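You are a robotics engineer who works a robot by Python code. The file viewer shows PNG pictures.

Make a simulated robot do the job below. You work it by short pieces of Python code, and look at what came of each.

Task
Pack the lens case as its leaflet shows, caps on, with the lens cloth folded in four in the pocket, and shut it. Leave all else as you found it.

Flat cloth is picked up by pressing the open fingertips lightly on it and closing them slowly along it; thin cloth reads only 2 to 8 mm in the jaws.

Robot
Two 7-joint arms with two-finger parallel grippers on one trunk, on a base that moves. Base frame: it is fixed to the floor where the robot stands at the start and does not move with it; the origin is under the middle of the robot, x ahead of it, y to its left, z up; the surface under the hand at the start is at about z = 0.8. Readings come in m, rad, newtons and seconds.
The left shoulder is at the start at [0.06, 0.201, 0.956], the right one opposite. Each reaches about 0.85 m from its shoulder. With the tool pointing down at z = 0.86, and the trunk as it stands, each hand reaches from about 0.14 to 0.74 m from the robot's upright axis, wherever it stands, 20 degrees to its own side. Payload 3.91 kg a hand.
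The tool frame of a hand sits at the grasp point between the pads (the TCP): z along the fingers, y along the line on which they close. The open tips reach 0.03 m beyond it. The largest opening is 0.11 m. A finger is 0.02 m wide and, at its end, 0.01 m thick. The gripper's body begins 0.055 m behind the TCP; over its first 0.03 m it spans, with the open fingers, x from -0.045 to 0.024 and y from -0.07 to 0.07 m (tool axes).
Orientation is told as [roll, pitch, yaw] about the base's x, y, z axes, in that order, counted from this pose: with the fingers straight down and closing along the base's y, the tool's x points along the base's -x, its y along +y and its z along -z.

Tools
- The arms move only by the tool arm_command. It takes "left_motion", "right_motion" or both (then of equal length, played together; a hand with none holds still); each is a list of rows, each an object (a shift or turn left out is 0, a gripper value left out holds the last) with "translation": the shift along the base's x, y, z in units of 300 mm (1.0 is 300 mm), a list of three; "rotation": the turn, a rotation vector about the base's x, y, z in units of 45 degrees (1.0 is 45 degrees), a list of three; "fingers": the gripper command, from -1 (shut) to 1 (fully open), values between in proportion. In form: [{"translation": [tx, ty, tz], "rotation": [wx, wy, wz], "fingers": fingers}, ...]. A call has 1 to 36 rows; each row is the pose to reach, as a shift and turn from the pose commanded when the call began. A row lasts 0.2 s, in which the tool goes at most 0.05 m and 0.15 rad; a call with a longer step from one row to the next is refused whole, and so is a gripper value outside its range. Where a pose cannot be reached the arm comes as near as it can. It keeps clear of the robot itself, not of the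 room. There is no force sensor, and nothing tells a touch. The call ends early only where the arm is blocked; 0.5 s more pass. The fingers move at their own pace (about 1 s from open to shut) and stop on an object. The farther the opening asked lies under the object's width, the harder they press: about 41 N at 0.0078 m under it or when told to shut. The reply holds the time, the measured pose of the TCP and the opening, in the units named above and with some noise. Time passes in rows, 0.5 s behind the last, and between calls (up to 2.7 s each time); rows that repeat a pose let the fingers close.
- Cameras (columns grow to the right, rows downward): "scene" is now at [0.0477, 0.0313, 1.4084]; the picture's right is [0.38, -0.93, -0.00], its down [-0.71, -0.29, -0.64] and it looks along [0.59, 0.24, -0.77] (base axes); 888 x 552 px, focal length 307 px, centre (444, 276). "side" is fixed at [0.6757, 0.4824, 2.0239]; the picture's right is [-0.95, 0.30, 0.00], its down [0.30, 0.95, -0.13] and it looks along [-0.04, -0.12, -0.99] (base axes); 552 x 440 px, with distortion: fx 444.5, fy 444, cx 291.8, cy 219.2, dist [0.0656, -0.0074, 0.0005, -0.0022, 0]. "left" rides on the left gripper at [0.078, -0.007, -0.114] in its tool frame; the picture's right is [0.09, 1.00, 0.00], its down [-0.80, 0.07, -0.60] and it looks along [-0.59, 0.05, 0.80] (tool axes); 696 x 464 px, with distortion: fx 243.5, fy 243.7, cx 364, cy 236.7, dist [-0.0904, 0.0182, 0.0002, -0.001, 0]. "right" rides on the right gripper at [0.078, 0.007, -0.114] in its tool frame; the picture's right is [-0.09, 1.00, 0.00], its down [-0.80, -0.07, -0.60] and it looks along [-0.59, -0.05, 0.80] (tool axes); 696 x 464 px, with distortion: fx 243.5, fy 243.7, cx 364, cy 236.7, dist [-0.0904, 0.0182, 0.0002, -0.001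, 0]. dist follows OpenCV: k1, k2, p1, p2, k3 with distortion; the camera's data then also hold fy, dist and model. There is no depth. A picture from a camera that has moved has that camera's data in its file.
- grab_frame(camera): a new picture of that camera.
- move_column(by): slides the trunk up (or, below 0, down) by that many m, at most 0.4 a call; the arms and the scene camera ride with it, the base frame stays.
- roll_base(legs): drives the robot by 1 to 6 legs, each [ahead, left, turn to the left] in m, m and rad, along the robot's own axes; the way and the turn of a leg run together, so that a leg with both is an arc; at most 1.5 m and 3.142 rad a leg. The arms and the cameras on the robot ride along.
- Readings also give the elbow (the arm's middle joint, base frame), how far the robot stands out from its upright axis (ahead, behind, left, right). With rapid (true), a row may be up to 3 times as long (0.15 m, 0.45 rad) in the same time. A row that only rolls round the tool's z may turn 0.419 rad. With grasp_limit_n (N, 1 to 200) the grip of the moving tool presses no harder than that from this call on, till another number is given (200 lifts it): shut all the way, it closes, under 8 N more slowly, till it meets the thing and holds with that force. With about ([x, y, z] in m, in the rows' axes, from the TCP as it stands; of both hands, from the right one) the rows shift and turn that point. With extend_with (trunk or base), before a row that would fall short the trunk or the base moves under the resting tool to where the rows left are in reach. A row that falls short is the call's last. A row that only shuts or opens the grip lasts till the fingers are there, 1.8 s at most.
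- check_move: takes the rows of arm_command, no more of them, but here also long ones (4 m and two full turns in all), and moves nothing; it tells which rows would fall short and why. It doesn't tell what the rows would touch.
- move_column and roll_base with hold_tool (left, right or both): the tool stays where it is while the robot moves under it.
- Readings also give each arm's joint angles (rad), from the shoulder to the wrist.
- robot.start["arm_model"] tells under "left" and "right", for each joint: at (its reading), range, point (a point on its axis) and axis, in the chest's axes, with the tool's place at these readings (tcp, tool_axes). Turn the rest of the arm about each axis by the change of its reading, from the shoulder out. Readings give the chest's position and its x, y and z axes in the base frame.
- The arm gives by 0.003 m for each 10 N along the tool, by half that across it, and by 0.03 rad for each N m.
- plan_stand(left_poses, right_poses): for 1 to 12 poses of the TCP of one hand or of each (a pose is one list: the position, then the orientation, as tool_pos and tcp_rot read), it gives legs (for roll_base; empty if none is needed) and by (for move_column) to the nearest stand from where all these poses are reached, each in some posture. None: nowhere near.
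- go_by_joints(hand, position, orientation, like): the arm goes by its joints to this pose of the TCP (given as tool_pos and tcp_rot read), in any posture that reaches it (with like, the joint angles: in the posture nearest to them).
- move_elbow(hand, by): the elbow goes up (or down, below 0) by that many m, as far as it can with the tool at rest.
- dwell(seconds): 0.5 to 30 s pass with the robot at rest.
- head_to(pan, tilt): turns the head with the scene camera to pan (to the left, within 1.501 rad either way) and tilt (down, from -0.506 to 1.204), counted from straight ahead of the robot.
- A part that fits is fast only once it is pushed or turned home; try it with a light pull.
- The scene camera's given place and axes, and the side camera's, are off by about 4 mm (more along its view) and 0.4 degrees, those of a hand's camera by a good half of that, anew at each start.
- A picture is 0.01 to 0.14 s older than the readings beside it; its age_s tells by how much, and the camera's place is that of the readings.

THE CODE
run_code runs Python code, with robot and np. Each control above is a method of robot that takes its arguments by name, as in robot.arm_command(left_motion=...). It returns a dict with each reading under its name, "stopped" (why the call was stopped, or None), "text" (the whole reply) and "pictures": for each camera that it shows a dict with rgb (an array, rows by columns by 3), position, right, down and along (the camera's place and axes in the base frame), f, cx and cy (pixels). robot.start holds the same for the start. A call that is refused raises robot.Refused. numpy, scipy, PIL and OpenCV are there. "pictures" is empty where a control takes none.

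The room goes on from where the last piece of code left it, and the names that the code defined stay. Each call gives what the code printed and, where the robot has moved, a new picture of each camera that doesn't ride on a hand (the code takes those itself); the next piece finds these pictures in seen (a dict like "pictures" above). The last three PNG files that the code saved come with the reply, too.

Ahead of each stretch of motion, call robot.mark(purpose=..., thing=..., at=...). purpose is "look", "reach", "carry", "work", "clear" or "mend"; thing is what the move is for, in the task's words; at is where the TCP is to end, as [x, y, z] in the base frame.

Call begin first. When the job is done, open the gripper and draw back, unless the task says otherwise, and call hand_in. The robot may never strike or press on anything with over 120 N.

Request:
begin()

```text
The code runs in /workdir/runs/start0.
t: 0.0
left_tool_pos: [0.3587, 0.4236, 1.0003]
left_tcp_rot: [0.001, 0.003, -0.001]
left_width: 0.1098
left_joint angles: [0.335, 0.03, -0.056, 1.625, -0.328, 1.36, -0.342]
left_elbow: [0.0701, 0.3215, 1.2729]
right_tool_pos: [0.4332, -0.2974, 1.0396]
right_tcp_rot: [-0.001, 0.001, -0.001]
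right_width: 0.1101
right_joint angles: [-0.265, 0.19, -0.288, 1.477, -0.297, 1.478, 0.009]
right_elbow: [0.123, -0.2969, 1.276]
trunk travel left (down, up): [-0.4, 0.19]
robot x, y, heading: [0.0014, 0.0035, -0.001]
stands out: [0.479, 0.287, 0.493, 0.366]
chest position: [0.0006, 0.0003, 0.9564]
chest axes: [[1.0, 0.0, -0.0013], [0.0, 1.0, -0.0002], [0.0013, 0.0002, 1.0]]
head pan, tilt: [0.386, 0.873]
at 0 s; pictures: scene, side
```

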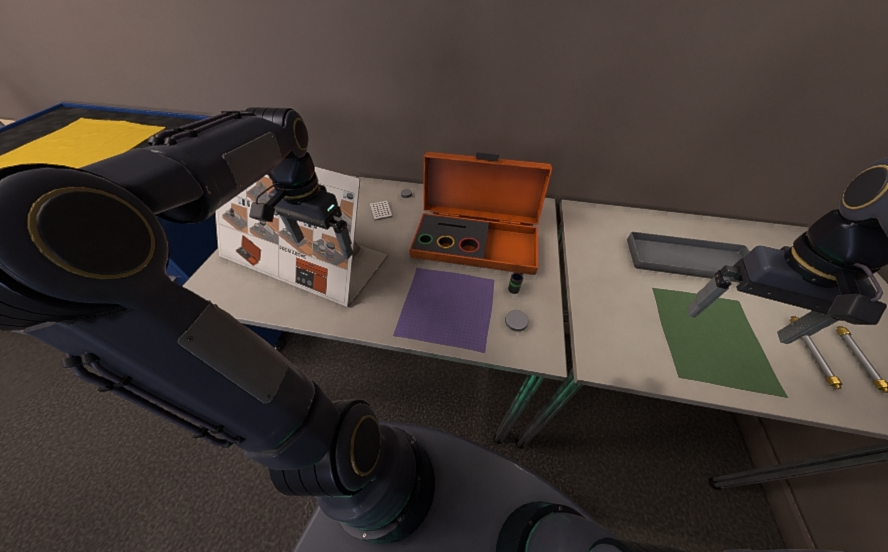

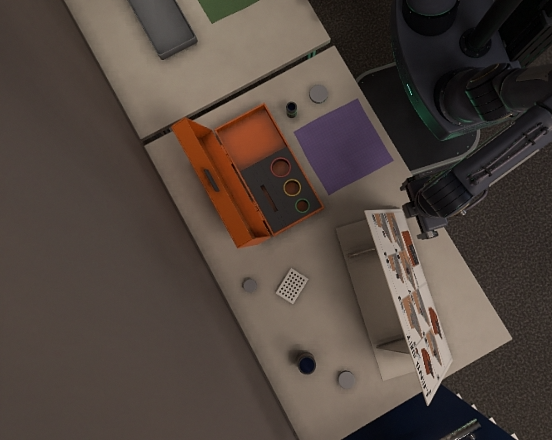

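```python
import numpy as np, cv2
from PIL import Image
print(robot.start.keys())
print({k:v for k,v in robot.start.items() if k not in ('pictures','text')})
P={}
for c in ['scene','side','left','right']:
    r=robot.grab_frame(camera=c)
    P[c]=r['pictures'][c]
    print(c,{k:v for k,v in P[c].items() if k!='rgb'})
def save(im,name,s=1,box=None):
    if isinstance(im,dict): im=im['rgb']
    im=np.asarray(im).astype(np.uint8)
    if box is not None: im=im[box[1]:box[3],box[0]:box[2]]
    if s!=1: im=cv2.resize(im,None,fx=s,fy=s,interpolation=cv2.INTER_CUBIC)
    Image.fromarray(im).save(name)
save(P['left'],'left.png',2)
save(P['right'],'right.png',2)
save(P['scene'],'scene.png',4,(200,130,570,370))
```

```text
dict_keys(['stopped', 'text', 't', 'left_tool_pos', 'left_tcp_rot', 'left_width', 'left_joint angles', 'left_elbow', 'right_tool_pos', 'right_tcp_rot', 'right_width', 'right_joint angles', 'right_elbow', 'trunk travel left (down, up)', 'robot x, y, heading', 'stands out', 'chest position', 'chest axes', 'head pan, tilt', 'pictures', 'arm_model'])
{'stopped': None, 't': 0.0, 'left_tool_pos': [0.3587, 0.4236, 1.0003], 'left_tcp_rot': [0.001, 0.003, -0.001], 'left_width': 0.1098, 'left_joint angles': [0.335, 0.03, -0.056, 1.625, -0.328, 1.36, -0.342], 'left_elbow': [0.0701, 0.3215, 1.2729], 'right_tool_pos': [0.4332, -0.2974, 1.0396], 'right_tcp_rot': [-0.001, 0.001, -0.001], 'right_width': 0.1101, 'right_joint angles': [-0.265, 0.19, -0.288, 1.477, -0.297, 1.478, 0.009], 'right_elbow': [0.123, -0.2969, 1.276], 'trunk travel left (down, up)': [-0.4, 0.19], 'robot x, y, heading': [0.0014, 0.0035, -0.001], 'stands out': [0.479, 0.287, 0.493, 0.366], 'chest position': [0.0006, 0.0003, 0.9564], 'chest axes': [[1.0, 0.0, -0.0013], [0.0, 1.0, -0.0002], [0.0013, 0.0002, 1.0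]], 'head pan, tilt': [0.386, 0.873], 'arm_model': {'left': {'at': [0.33493, 0.03002, -0.0562, 1.6249, -0.3283, 1.35961, -0.34208], 'range': [[-2.25147, 2.25147], [-1.46608, 2.05949], [-2.56563, 2.56563], [0.03491, 2.6529], [-2.86234, 2.86234], [-2.00713, 2.00713], [-3.00197, 3.00197]], 'point': [[0.059, 0.146, -0.1508], [0.0588, 0.2012, 0.0003], [0.0615, 0.2368, 0.0952], [0.068, 0.3201, 0.3166], [0.16, 0.3528, 0.2958], [0.3555, 0.4225, 0.2517], [0.3556, 0.4225, 0.1817]], 'axis': [[-0.0012, 0.3427, 0.9395], [-0.3283, 0.8873, -0.3241], [-0.0272, -0.3518, -0.9357], [-0.3807, 0.8691, -0.3157], [-0.9215, -0.3281, 0.208], [-0.3355, 0.942, -0.0003], [-0.0016, -0.0002, 1.0]], 'slides': [False, False, False, False, False, False, False], 'tcp': [0.3558, 0.4225, 0.0467], 'tool_axes': [[-1.0, 0.0, -0.0016], [0.0, 1.0, 0.0002], [0.0016, 0.0002, -1.0]]}, 'right': {'at': [-0.26581, 0.19042, -0.28868, 1.47725, -0.29723, 1.47882, 0.00925], 'range': [[-2.25147, 2.25147], [-1.46608, 2.05949], [-2.56563, 2.56563], [0.03491, 2.6529], [-2.86234, 2.86234], [-2.00713, 2.00713], [-3.00197, 3.00197]], 'point': [[0.059, -0.1464, -0.1509], [0.0588, -0.2016, 0.0002], [0.0772, -0.2311, 0.0955], [0.1201, -0.2997, 0.3178], [0.2195, -0.2988, 0.3088], [0.4308, -0.2969, 0.2897], [0.4309, -0.2969, 0.2197]], 'axis': [[0.0012, 0.3431, -0.9393], [-0.263, 0.9063, 0.3308], [0.1815, -0.2902, 0.9396], [0.0177, 0.9563, 0.292], [0.9959, 0.0091, -0.0902], [-0.0091, 1.0, 0.0003], [0.0017, 0.0003, -1.0]], 'slides': [False, False, False, False, False, False, False], 'tcp': [0.4312, -0.2968, 0.0847], 'tool_axes': [[-1.0, 0.0, -0.0017], [0.0, 1.0, 0.0003], [0.0017, 0.0003, -1.0]]}}}
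scene {'position': array([0.0477, 0.0313, 1.4084]), 'right': array([ 3.768e-01, -9.263e-01, -3.000e-04]), 'down': array([-0.7106, -0.2889, -0.6416]), 'along': array([ 0.5942,  0.2419, -0.7671]), 'f': 307.1, 'cx': 444.0, 'cy': 276.0, 'age_s': 0.035}
side {'position': array([0.6757, 0.4824, 2.0239]), 'right': array([-0.9547,  0.2975,  0.    ]), 'down': array([ 0.2951,  0.947 , -0.1266]), 'along': array([-0.0377, -0.1208, -0.992 ]), 'f': 444.5, 'cx': 291.8, 'cy': 219.2, 'fy': 444.0, 'dist': array([ 0.0656, -0.0074,  0.0005, -0.0022,  0.    ]), 'model': 'radial', 'age_s': 0.019}
left {'position': array([0.2804, 0.4173, 1.116 ]), 'right': array([-0.0885,  0.9961, -0.0021]), 'down': array([0.8   , 0.0723, 0.5956]), 'along': array([ 0.5934,  0.0511, -0.8033]), 'f': 243.5, 'cx': 364.0, 'cy': 236.7, 'fy': 243.7, 'dist': array([-0.0904,  0.0182,  0.0002, -0.001 ,  0.    ]), 'model': 'radial', 'age_s': 0.02}
right {'position': array([ 0.3556, -0.2899,  1.1534]), 'right': array([ 8.790e-02,  9.961e-01, -8.000e-04]), 'down': array([ 0.8019, -0.0703,  0.5933]), 'along': array([ 0.5909, -0.0528, -0.805 ]), 'f': 243.5, 'cx': 364.0, 'cy': 236.7, 'fy': 243.7, 'dist': array([-0.0904,  0.0182,  0.0002, -0.001 ,  0.    ]), 'model': 'radial', 'age_s': 0.038}
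at 0 s; pictures: left.png, right.png, scene.png
```

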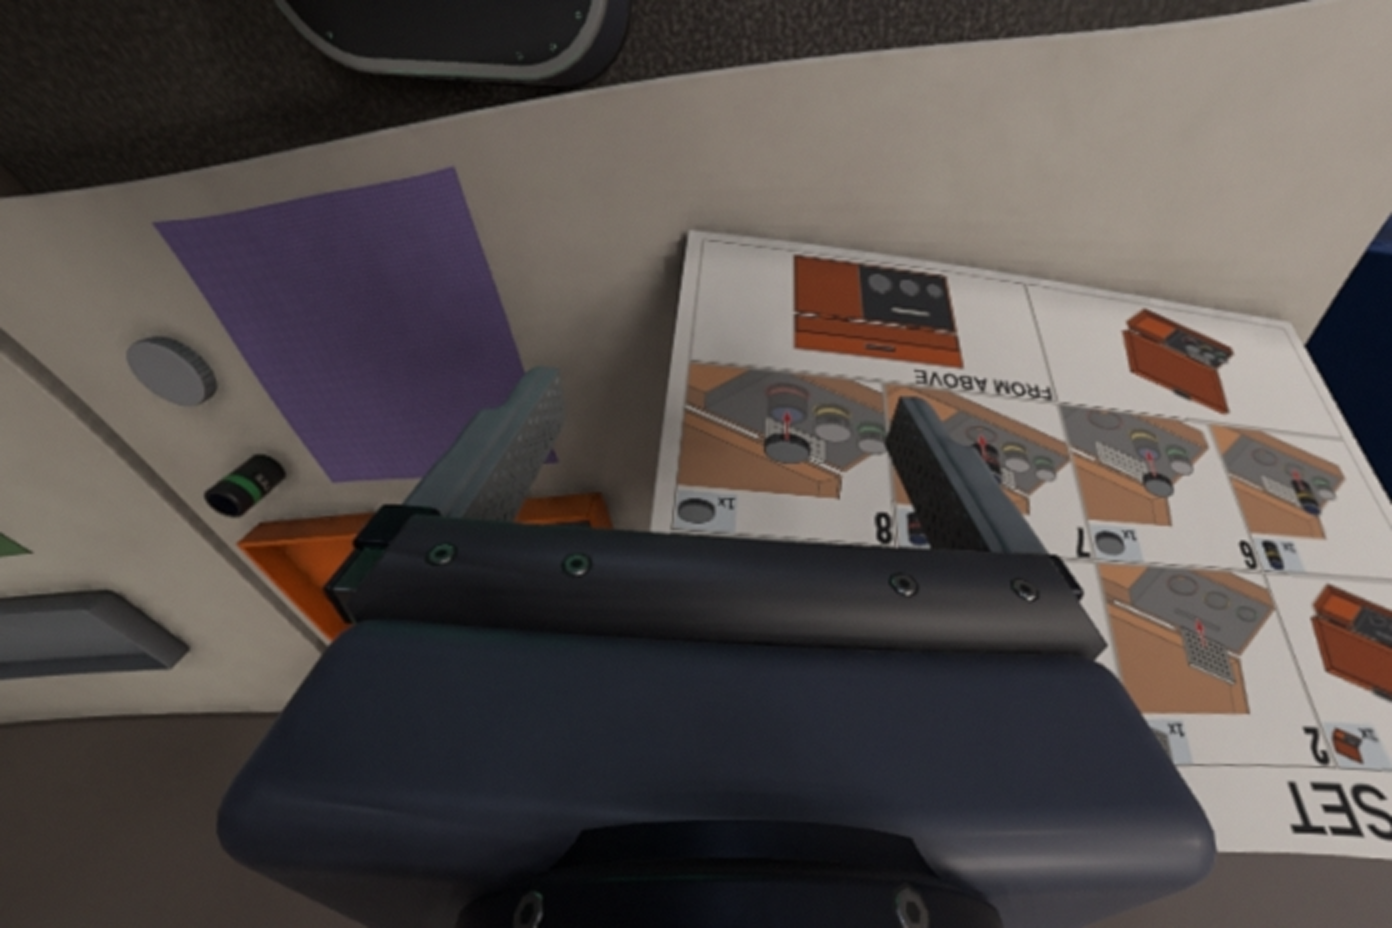

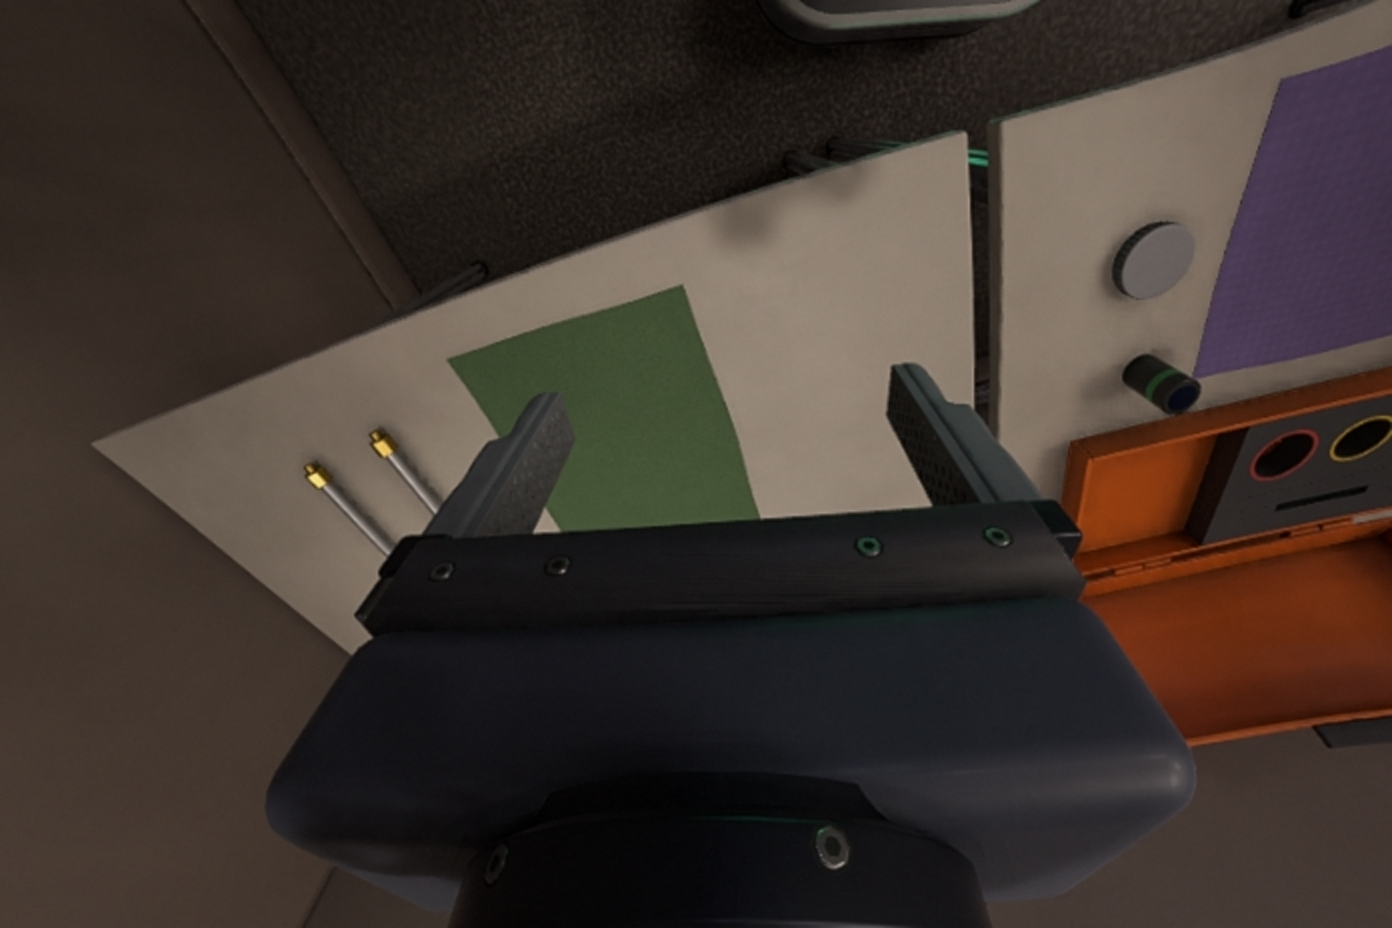

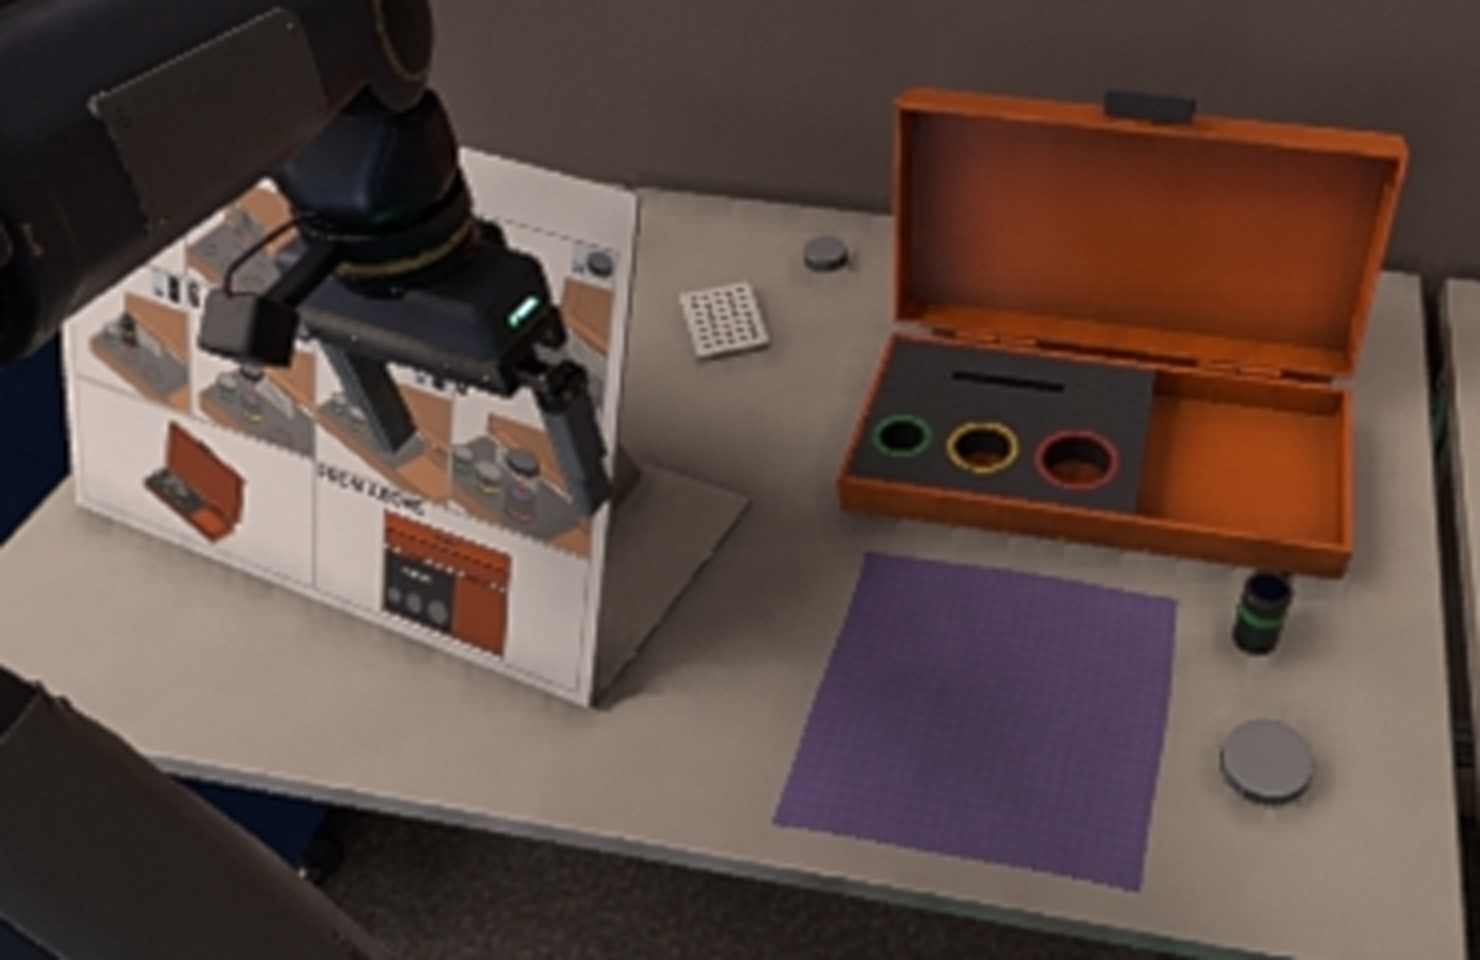

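```python
def avg(c,n=6):
    ims=[]
    for i in range(n):
        p=robot.grab_frame(camera=c)['pictures'][c]; ims.append(p['rgb'].astype(float))
    p=dict(p); p['rgb']=np.mean(ims,0).astype(np.uint8); return p
P['side']=avg('side'); P['left']=avg('left'); P['scene']=avg('scene'); P['right']=avg('right')
save(P['side'],'side.png',4,(130,40,520,440))
im=P['left']['rgb'][::-1,::-1]
save(im,'left.png',4,(0,30,380,360))
save(P['scene'],'scene.png',8,(205,150,385,320))
```

```text
at 0 s; pictures: side.png, left.png, scene.png
```

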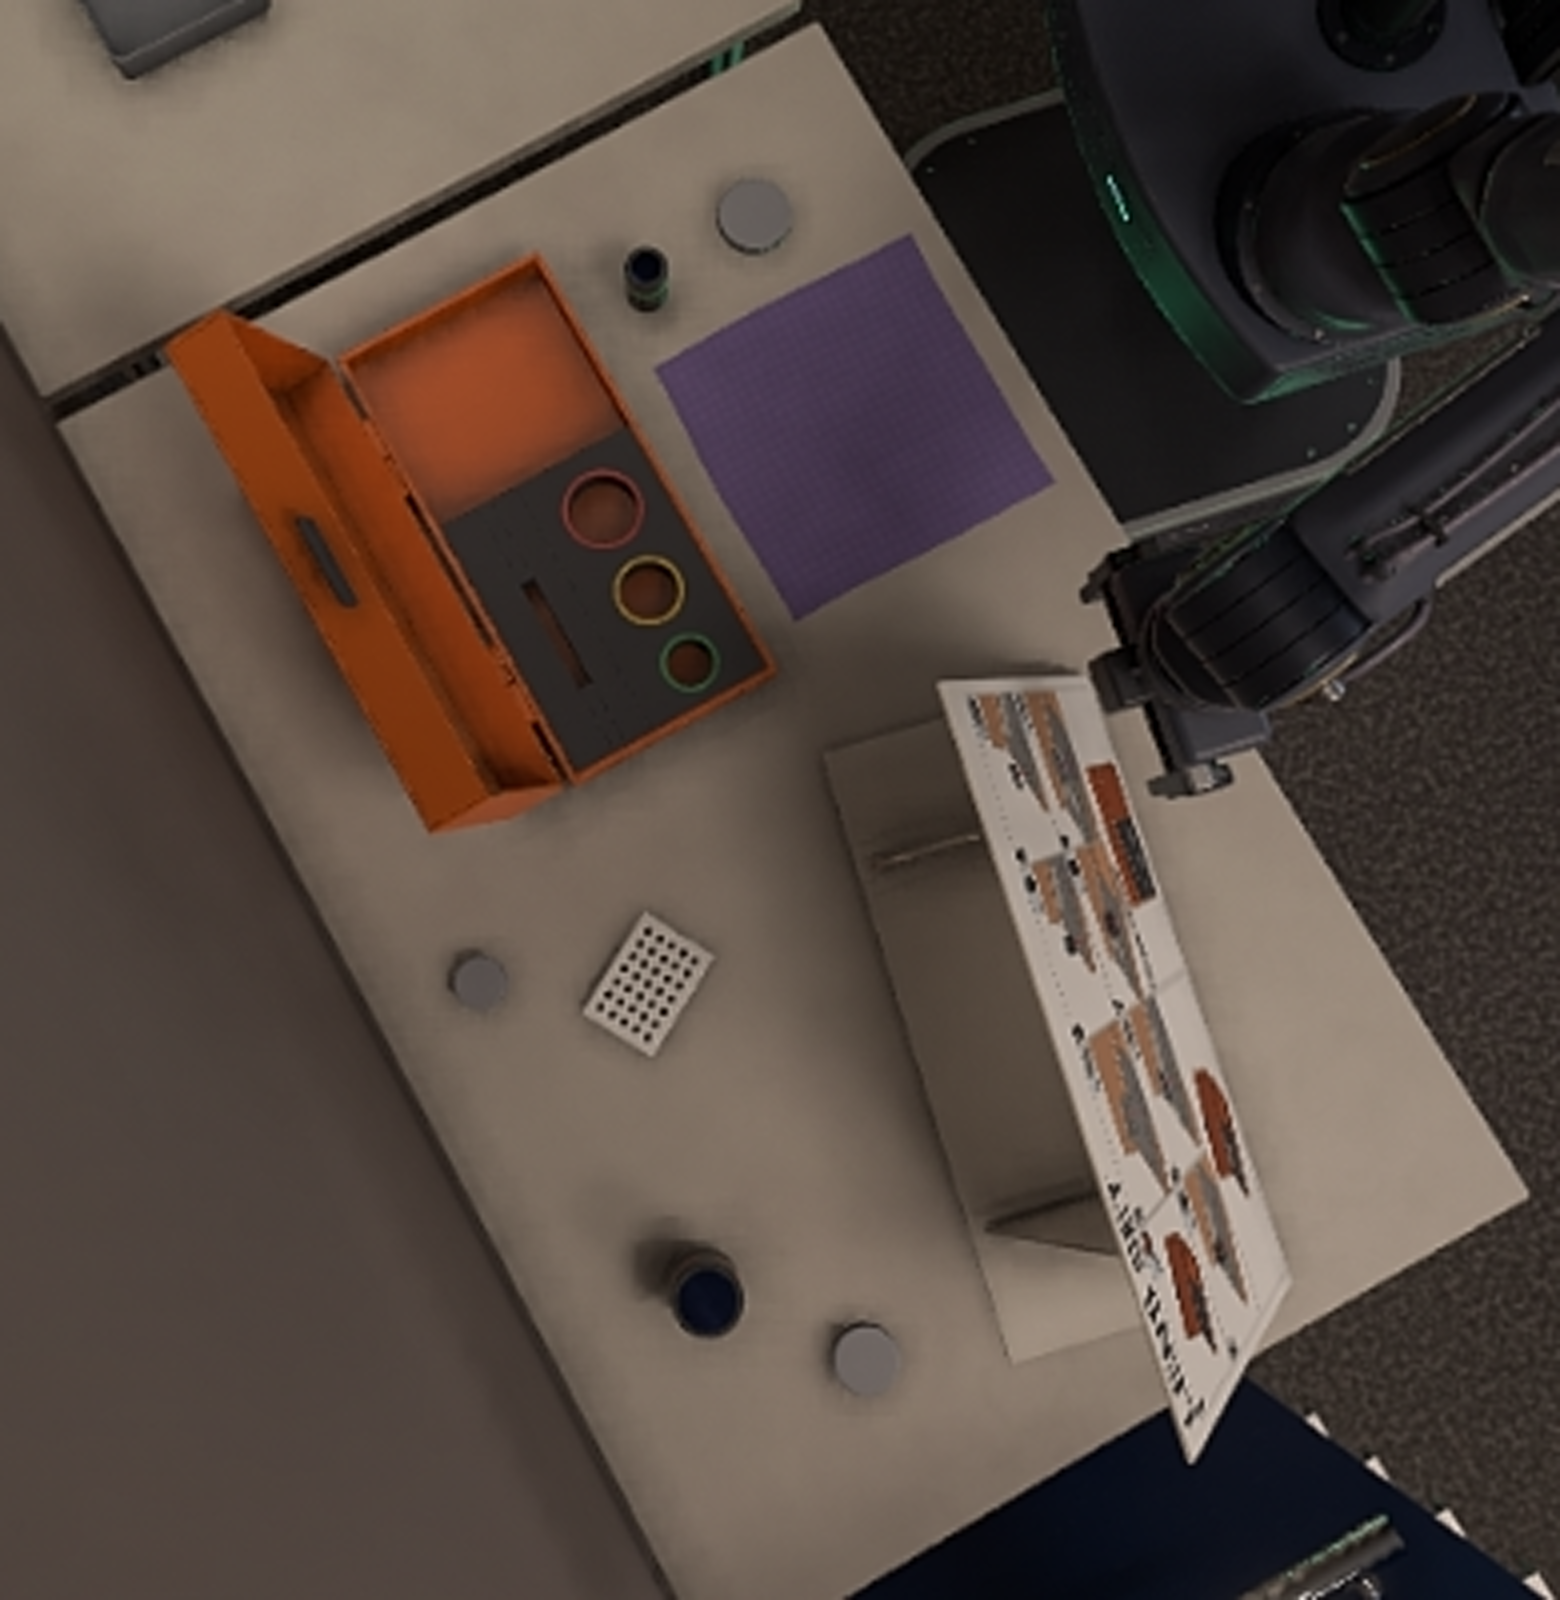

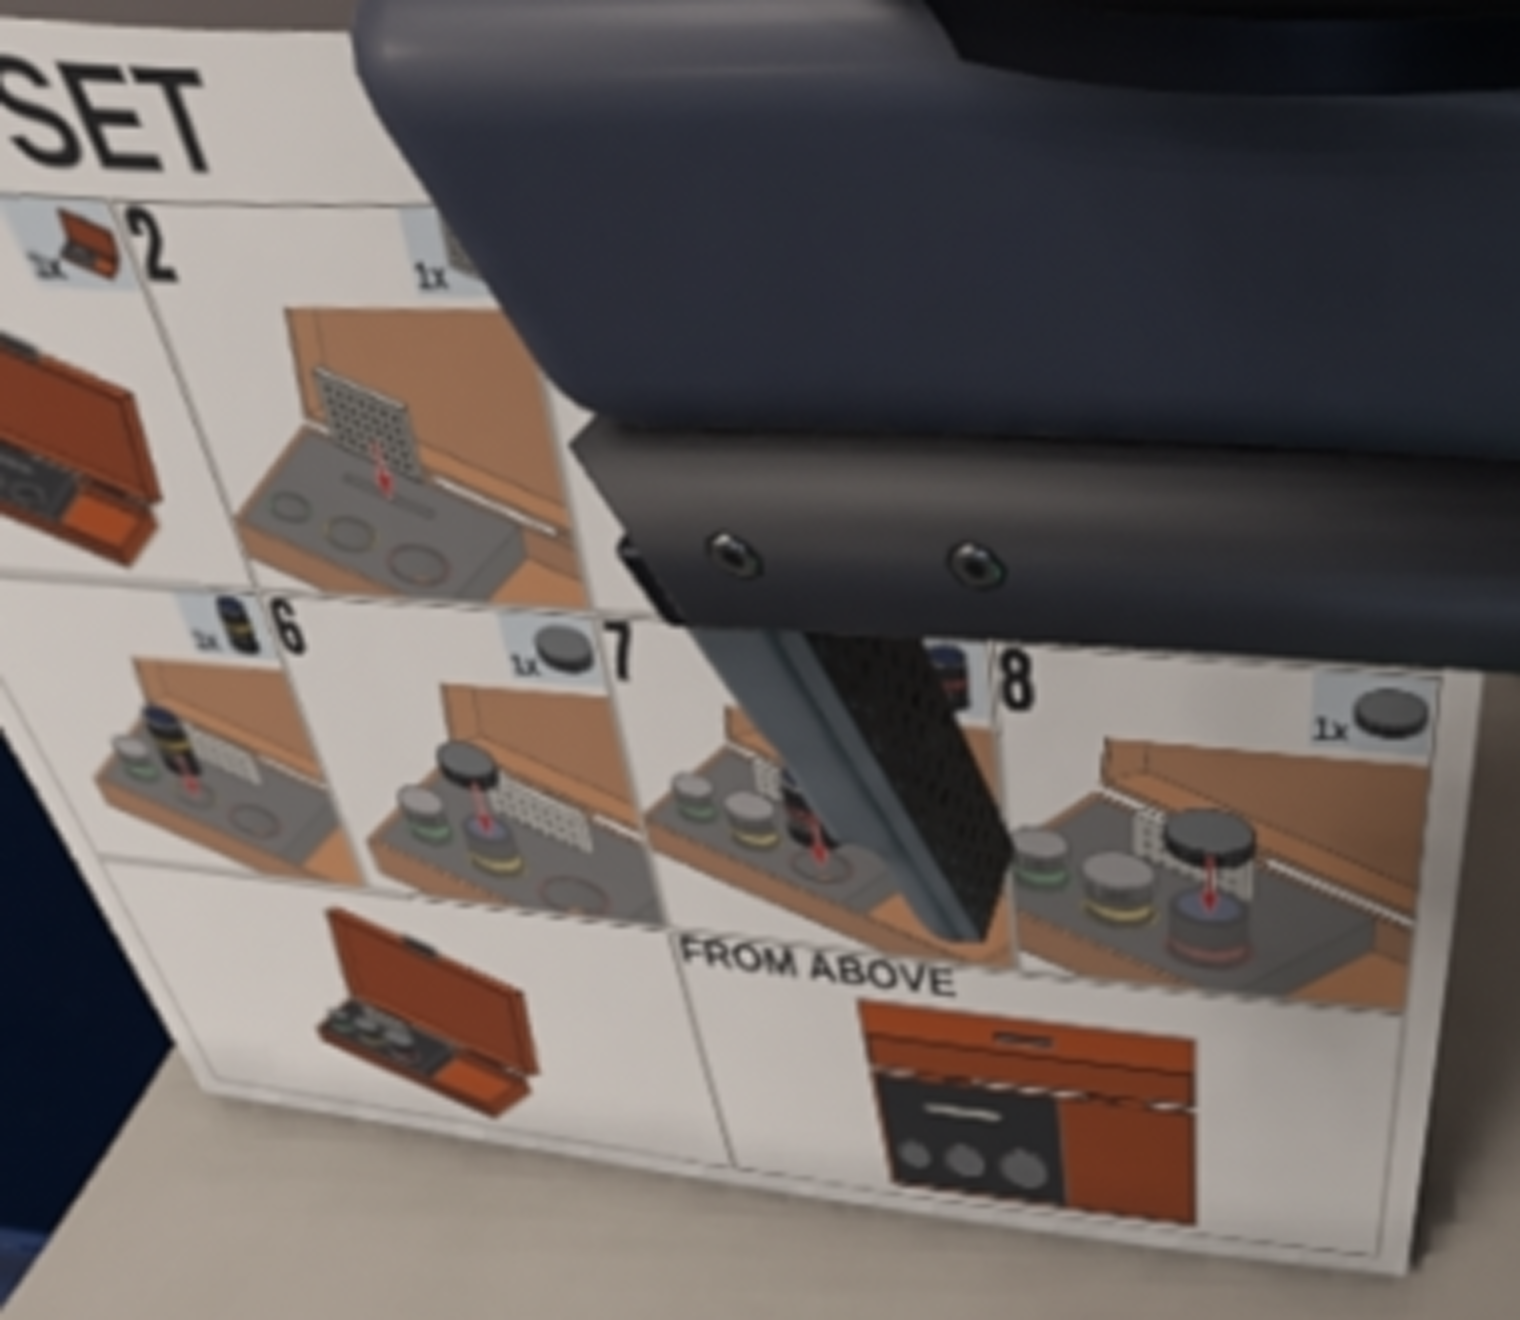

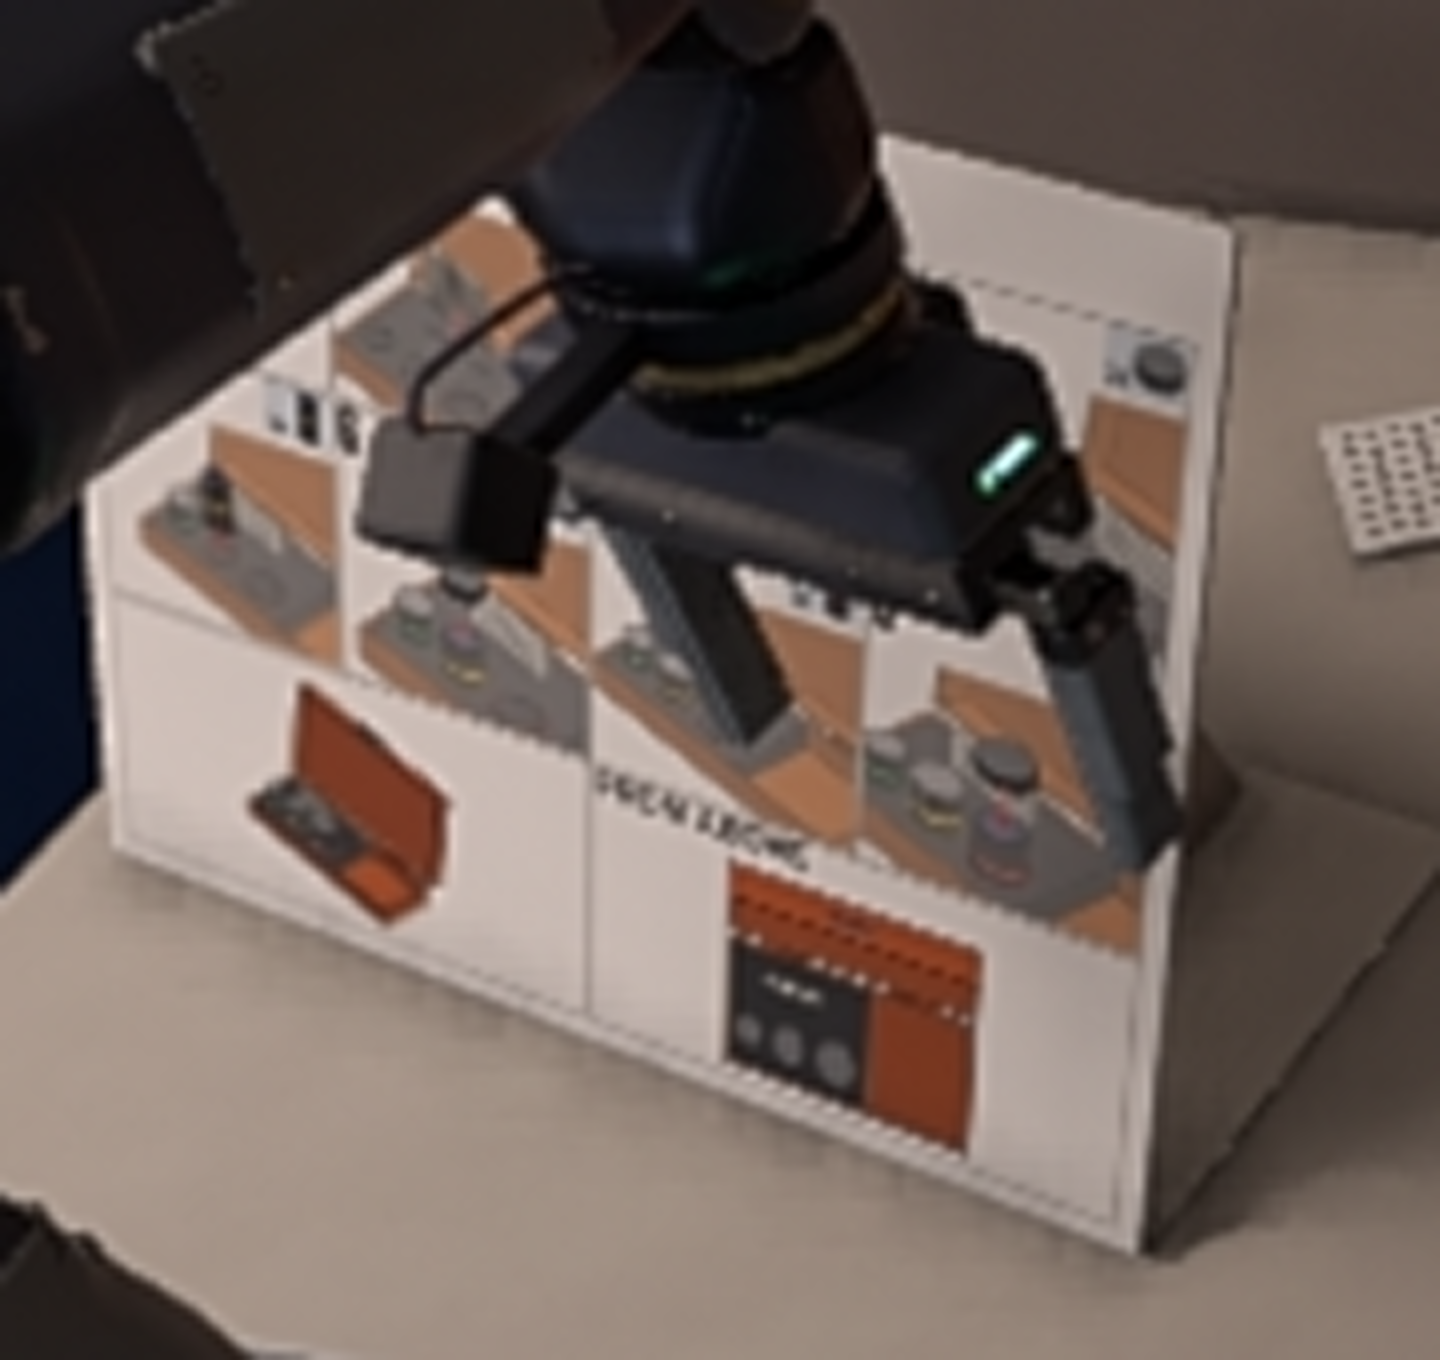

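```python
def ray(p,u,v):
    fy=p.get('fy',p['f'])
    if 'dist' in p and p['dist'] is not None:
        K=np.array([[p['f'],0,p['cx']],[0,fy,p['cy']],[0,0,1.]])
        x,y=cv2.undistortPointsIter(np.array([[[u,v]]],float),K,np.array(p['dist'],float),None,None,(cv2.TERM_CRITERIA_COUNT|cv2.TERM_CRITERIA_EPS,50,1e-9))[0,0]
    else:
        x=(u-p['cx'])/p['f']; y=(v-p['cy'])/fy
    d=x*np.array(p['right'])+y*np.array(p['down'])+np.array(p['along'])
    return np.array(p['position']),d/np.linalg.norm(d)
def onz(p,u,v,z):
    o,d=ray(p,u,v); return o+d*(z-o[2])/d[2]
def proj(p,X):
    X=np.atleast_2d(np.array(X,float))-np.array(p['position'])
    z=X@np.array(p['along']); x=X@np.array(p['right'])/z; y=X@np.array(p['down'])/z
    if 'dist' in p and p['dist'] is not None:
        k1,k2,p1,p2,k3=p['dist']; r2=x*x+y*y; g=1+k1*r2+k2*r2*r2+k3*r2**3
        x,y=x*g+2*p1*x*y+p2*(r2+2*x*x), y*g+p1*(r2+2*y*y)+2*p2*x*y
    return np.stack([p['f']*x+p['cx'],p.get('fy',p['f'])*y+p['cy']],1)
def tri(obs):
    A=np.zeros((3,3)); b=np.zeros(3)
    for p,u,v in obs:
        o,d=ray(p,u,v); M=np.eye(3)-np.outer(d,d); A+=M; b+=M@o
    X=np.linalg.solve(A,b)
    return X,[np.round(proj(p,X)[0]-[u,v],1) for p,u,v in obs]
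np.set_printoptions(precision=4,suppress=True,linewidth=150)
def sd(x,y): return (P['side'],130+(x+.5)/4-.5,40+(y+.5)/4-.5)
def sc(x,y): return (P['scene'],200+(x+.5)/4-.5,130+(y+.5)/4-.5)
def lf(x,y): return (P['left'],(x+.5)/2-.5,(y+.5)/2-.5)
def rt(x,y): return (P['right'],(x+.5)/2-.5,(y+.5)/2-.5)
pts={'cloth FR':[sd(655,371),sc(1177,602),lf(331,481),rt(1195,377)],
'cloth FL':[sd(796,621),sc(868,552),lf(557,462)],
'cloth NR':[sd(912,234),sc(1140,890),lf(153,223),rt(1281,79)],
'cloth NL':[sd(1055,483),sc(773,823),lf(455,167)],
'case NR top':[sd(538,254),sc(1352,551),lf(238,543),rt(1071,441)],
'case NL top':[sd(777,670),sc(838,477),lf(603,492)],
'case FR top':[sd(340,359),sc(1353,390)],
'case FL top':[sd(574,783),sc(893,335)],
'red':[sd(603,509),sc(1077,458),rt(1285,455)],
'yellow':[sd(649,591),sc(982,447),rt(1362,438)],
'green':[sd(689,662),sc(902,436)],
'slot R':[sd(528,582),sc(1063,387),rt(1277,505)],
'slot L':[sd(586,686),sc(953,374),rt(1367,489)],
'capL':[sd(755,215),sc(1267,755),lf(165,371),rt(1157,261)],
'lensG top':[sd(647,267),sc(1270,586),lf(226,499),rt(1181,395)],
'capS':[sd(478,980),sc(826,250)],
'plate a':[sd(646,911),sc(770,343)],
'plate b':[sd(715,957),sc(697,356)],
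'plate c':[sd(653,1057),sc(680,291)],
'plate d':[sd(583,1012),sc(749,282)],
'leaf TR':[sd(938,683),sc(637,192)],
'leaf BR':[sd(1087,676),sc(591,708),lf(688,231)],
'lid TL':[sd(431,833),sc(905,90)],
'lid TR':[sd(168,346),sc(1406,137)],
'latch':[sd(325,560),sc(1150,95)],
'table NR':[sd(820,22),rt(1000,120)],
}
for k,o in pts.items(): print(k,*tri(o))
for k,o in {'lens2':(sd(708,1300),0.87),'capM':(sd(865,1360),0.81),'leaf TL':(sd(1192,1463),1.09),'leaf BL':(sd(1291,1280),0.8),'tabNL':(sd(1529,1195),0.8),'tabFR':(sd(57,425),0.8),'tabF':(sd(680,1600),0.8),'st1':(sd(824,753),0.8),'st2':(sd(1013,1362),0.8)}.items(): print(k,onz(*o[0],o[1]))
save(P['side'],'side.png',3)
save(P['scene'],'scene.png',2)
```

```text
cloth FR [0.5517 0.0965 0.7989] [array([-0.3,  0.1]), array([1. , 1.4]), array([ 1. , -0.6]), array([2.5, 1.4])]
cloth FL [0.5122 0.2995 0.805 ] [array([-0.3,  0.2]), array([-0.6,  0.6]), array([-0.9,  0.7])]
cloth NR [0.3489 0.057  0.7999] [array([-1.1,  0.8]), array([1.7, 3.5]), array([ 0.4, -0.2]), array([6.7, 0.7])]
cloth NL [0.3103 0.2618 0.8073] [array([-0.4,  0.7]), array([-1.1,  1.1]), array([-2.7,  1.4])]
case NR top [ 0.6084 -0.0021  0.8198] [array([-0.8,  0.2]), array([2.2, 4.2]), array([ 1.8, -4.1]), array([6.5, 7.6])]
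case NL top [0.5373 0.3344 0.824 ] [array([0.2, 1.4]), array([-1.5,  4.2]), array([-3.4,  7.2])]
case FR top [0.7591 0.0354 0.8331] [array([0., 0.]), array([-0.,  0.])]
case FL top [0.6923 0.3627 0.8324] [array([-0.5, -0.4]), array([-0.6,  0.1])]
red [0.6186 0.1902 0.8303] [array([-0.4,  0.5]), array([0.6, 1.7]), array([2.4, 1.4])]
yellow [0.6058 0.2538 0.8294] [array([-0.5,  0.4]), array([0.5, 1.6]), array([2.9, 1.1])]
green [0.5933 0.3089 0.8364] [array([-0.1, -0.1]), array([-0.1,  0. ])]
slot R [0.6825 0.2233 0.8291] [array([-0.4,  0.4]), array([0.4, 1.9]), array([2.3, 1.8])]
slot L [0.6668 0.3024 0.8297] [array([-0.9,  0. ]), array([-0. ,  1.4]), array([2.6, 0.9])]
capL [0.451  0.0137 0.8093] [array([-0.3,  0.6]), array([2.1, 3.1]), array([1.5, 0.9]), array([4.2, 1.7])]
lensG top [0.541  0.0421 0.8463] [array([-0.5,  1. ]), array([1.3, 2.8]), array([-0.3,  0.7]), array([3.2, 1.8])]
capS [0.7925 0.4694 0.8136] [array([-0.3, -0.2]), array([-0.3,  0.1])]
plate a [0.6719 0.458  0.8112] [array([-0.7, -0.5]), array([-0.8,  0.1])]
plate b [0.6369 0.5011 0.812 ] [array([-0.8, -0.6]), array([-0.9,  0.1])]
plate c [0.6966 0.5513 0.8158] [array([-0.9, -0.7]), array([-1. ,  0.1])]
plate d [0.7324 0.5096 0.8116] [array([-0.7, -0.6]), array([-0.8,  0.1])]
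leaf TR [0.4842 0.3929 1.0661] [array([-0.6, -0.3]), array([-0.7,  0.1])]
leaf BR [0.335  0.3959 0.8121] [array([-0.7,  0. ]), array([-1.7,  0.7]), array([-1.8,  1.3])]
lid TL [0.7781 0.3822 0.9762] [array([0.2, 0.2]), array([ 0.2, -0. ])]
lid TR [0.8457 0.0512 0.9766] [array([-0., -0.]), array([-0.1,  0. ])]
latch [0.7896 0.2124 1.0012] [array([0., 0.]), array([0., 0.])]
table NR [ 0.3588 -0.1186  0.793 ] [array([-0.5,  0.1]), array([ 0.5, -1.2])]
lens2 [0.7052 0.7025 0.87  ]
capM [0.6202 0.7799 0.81  ]
leaf TL [0.4936 0.8041 1.09  ]
leaf BL [0.3358 0.8158 0.8   ]
tabNL [0.1683 0.8092 0.8   ]
tabFR [0.9634 0.0116 0.8   ]
tabF [0.7796 0.8857 0.8   ]
st1 [0.5206 0.3926 0.8   ]
st2 [0.5273 0.8119 0.8   ]
at 0 s; pictures: side.png, scene.png
```

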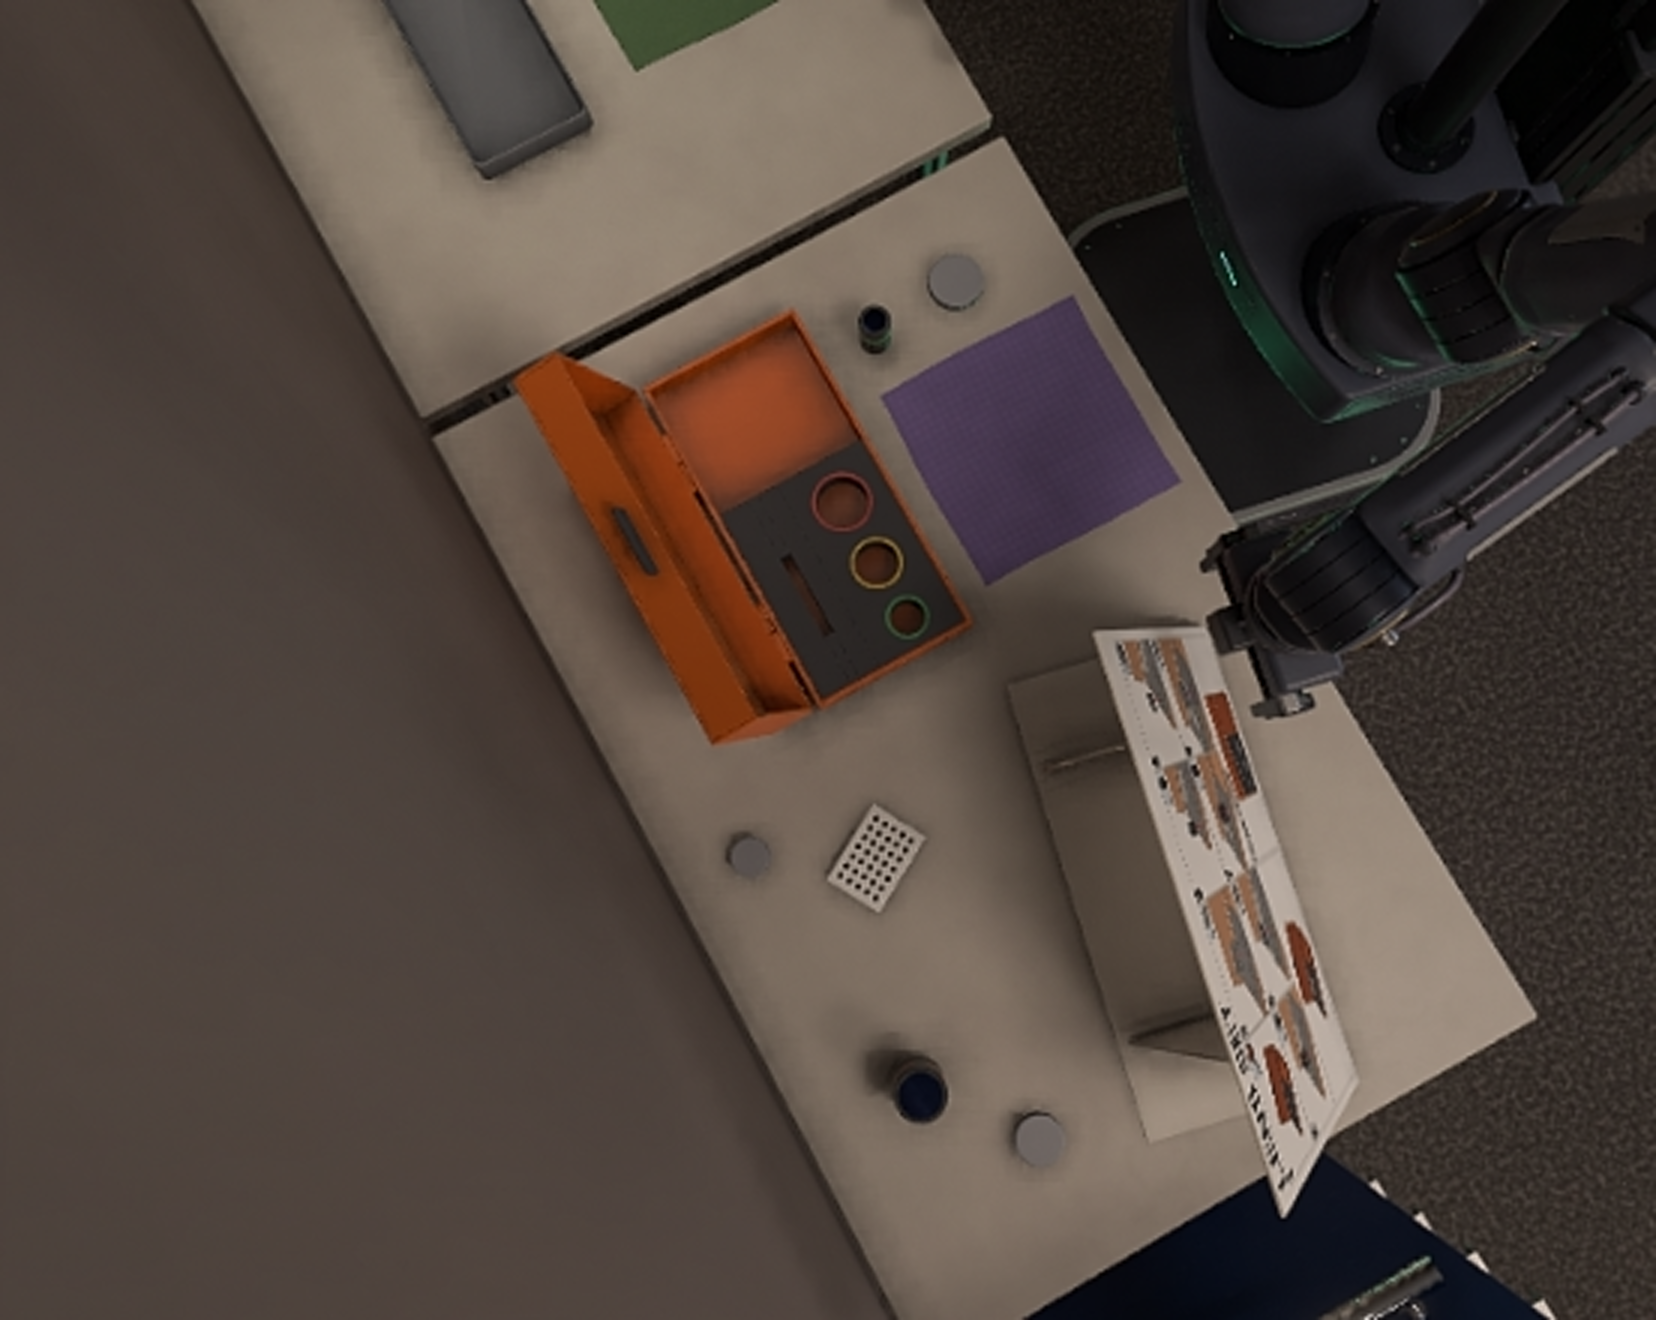

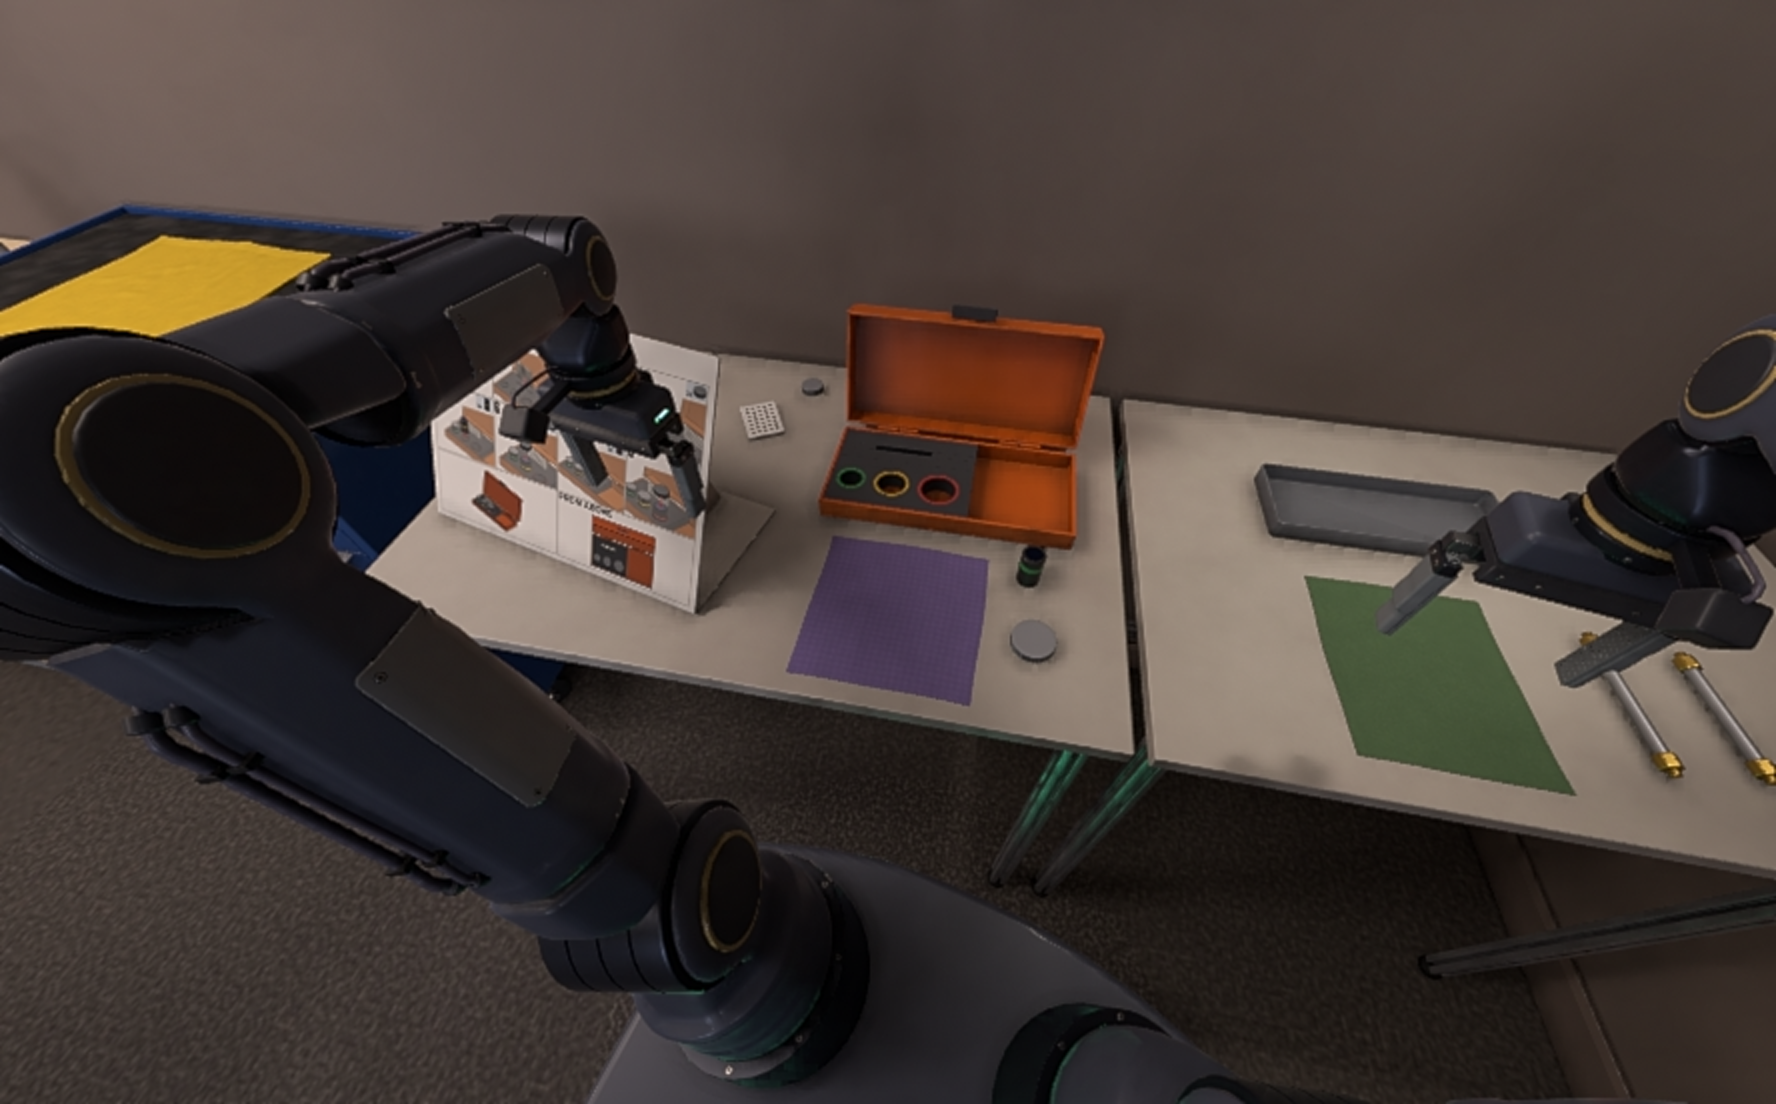

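```python
def gam(im,g=0.6):
    if isinstance(im,dict): im=im['rgb']
    return (255*(im/255.)**g).astype(np.uint8)
S=avg('side',16)
save(gam(S),'a.png',12,(270,330,380,420))
save(gam(S),'b.png',8,(140,90,300,270))
save(gam(avg('right',8)),'c.png',5,(480,150,696,420))
for pos in [[0.705,0.70,0.85],[0.62,0.78,0.83],[0.79,0.47,0.83],[0.68,0.5,0.83],[0.6,0.3,0.87]]:
    print(pos,robot.plan_stand(left_poses=[pos+[0,0,0.3]])['text'])
```

```text
[0.705, 0.7, 0.85] legs: [[0.225, 0.3, 0.0]]
by: -0.1
[0.62, 0.78, 0.83] legs: [[0.225, 0.225, 0.0]]
by: -0.1
[0.79, 0.47, 0.83] legs: [[0.225, 0.225, 0.0], [0.0, 0.0, -0.262]]
by: -0.1
[0.68, 0.5, 0.83] legs: [[0.15, 0.15, 0.0]]
by: -0.1
[0.6, 0.3, 0.87] legs: [[0.075, 0.0, 0.0]]
by: 0.0
at 0 s; pictures: scene, side, a.png, b.png, c.png
```

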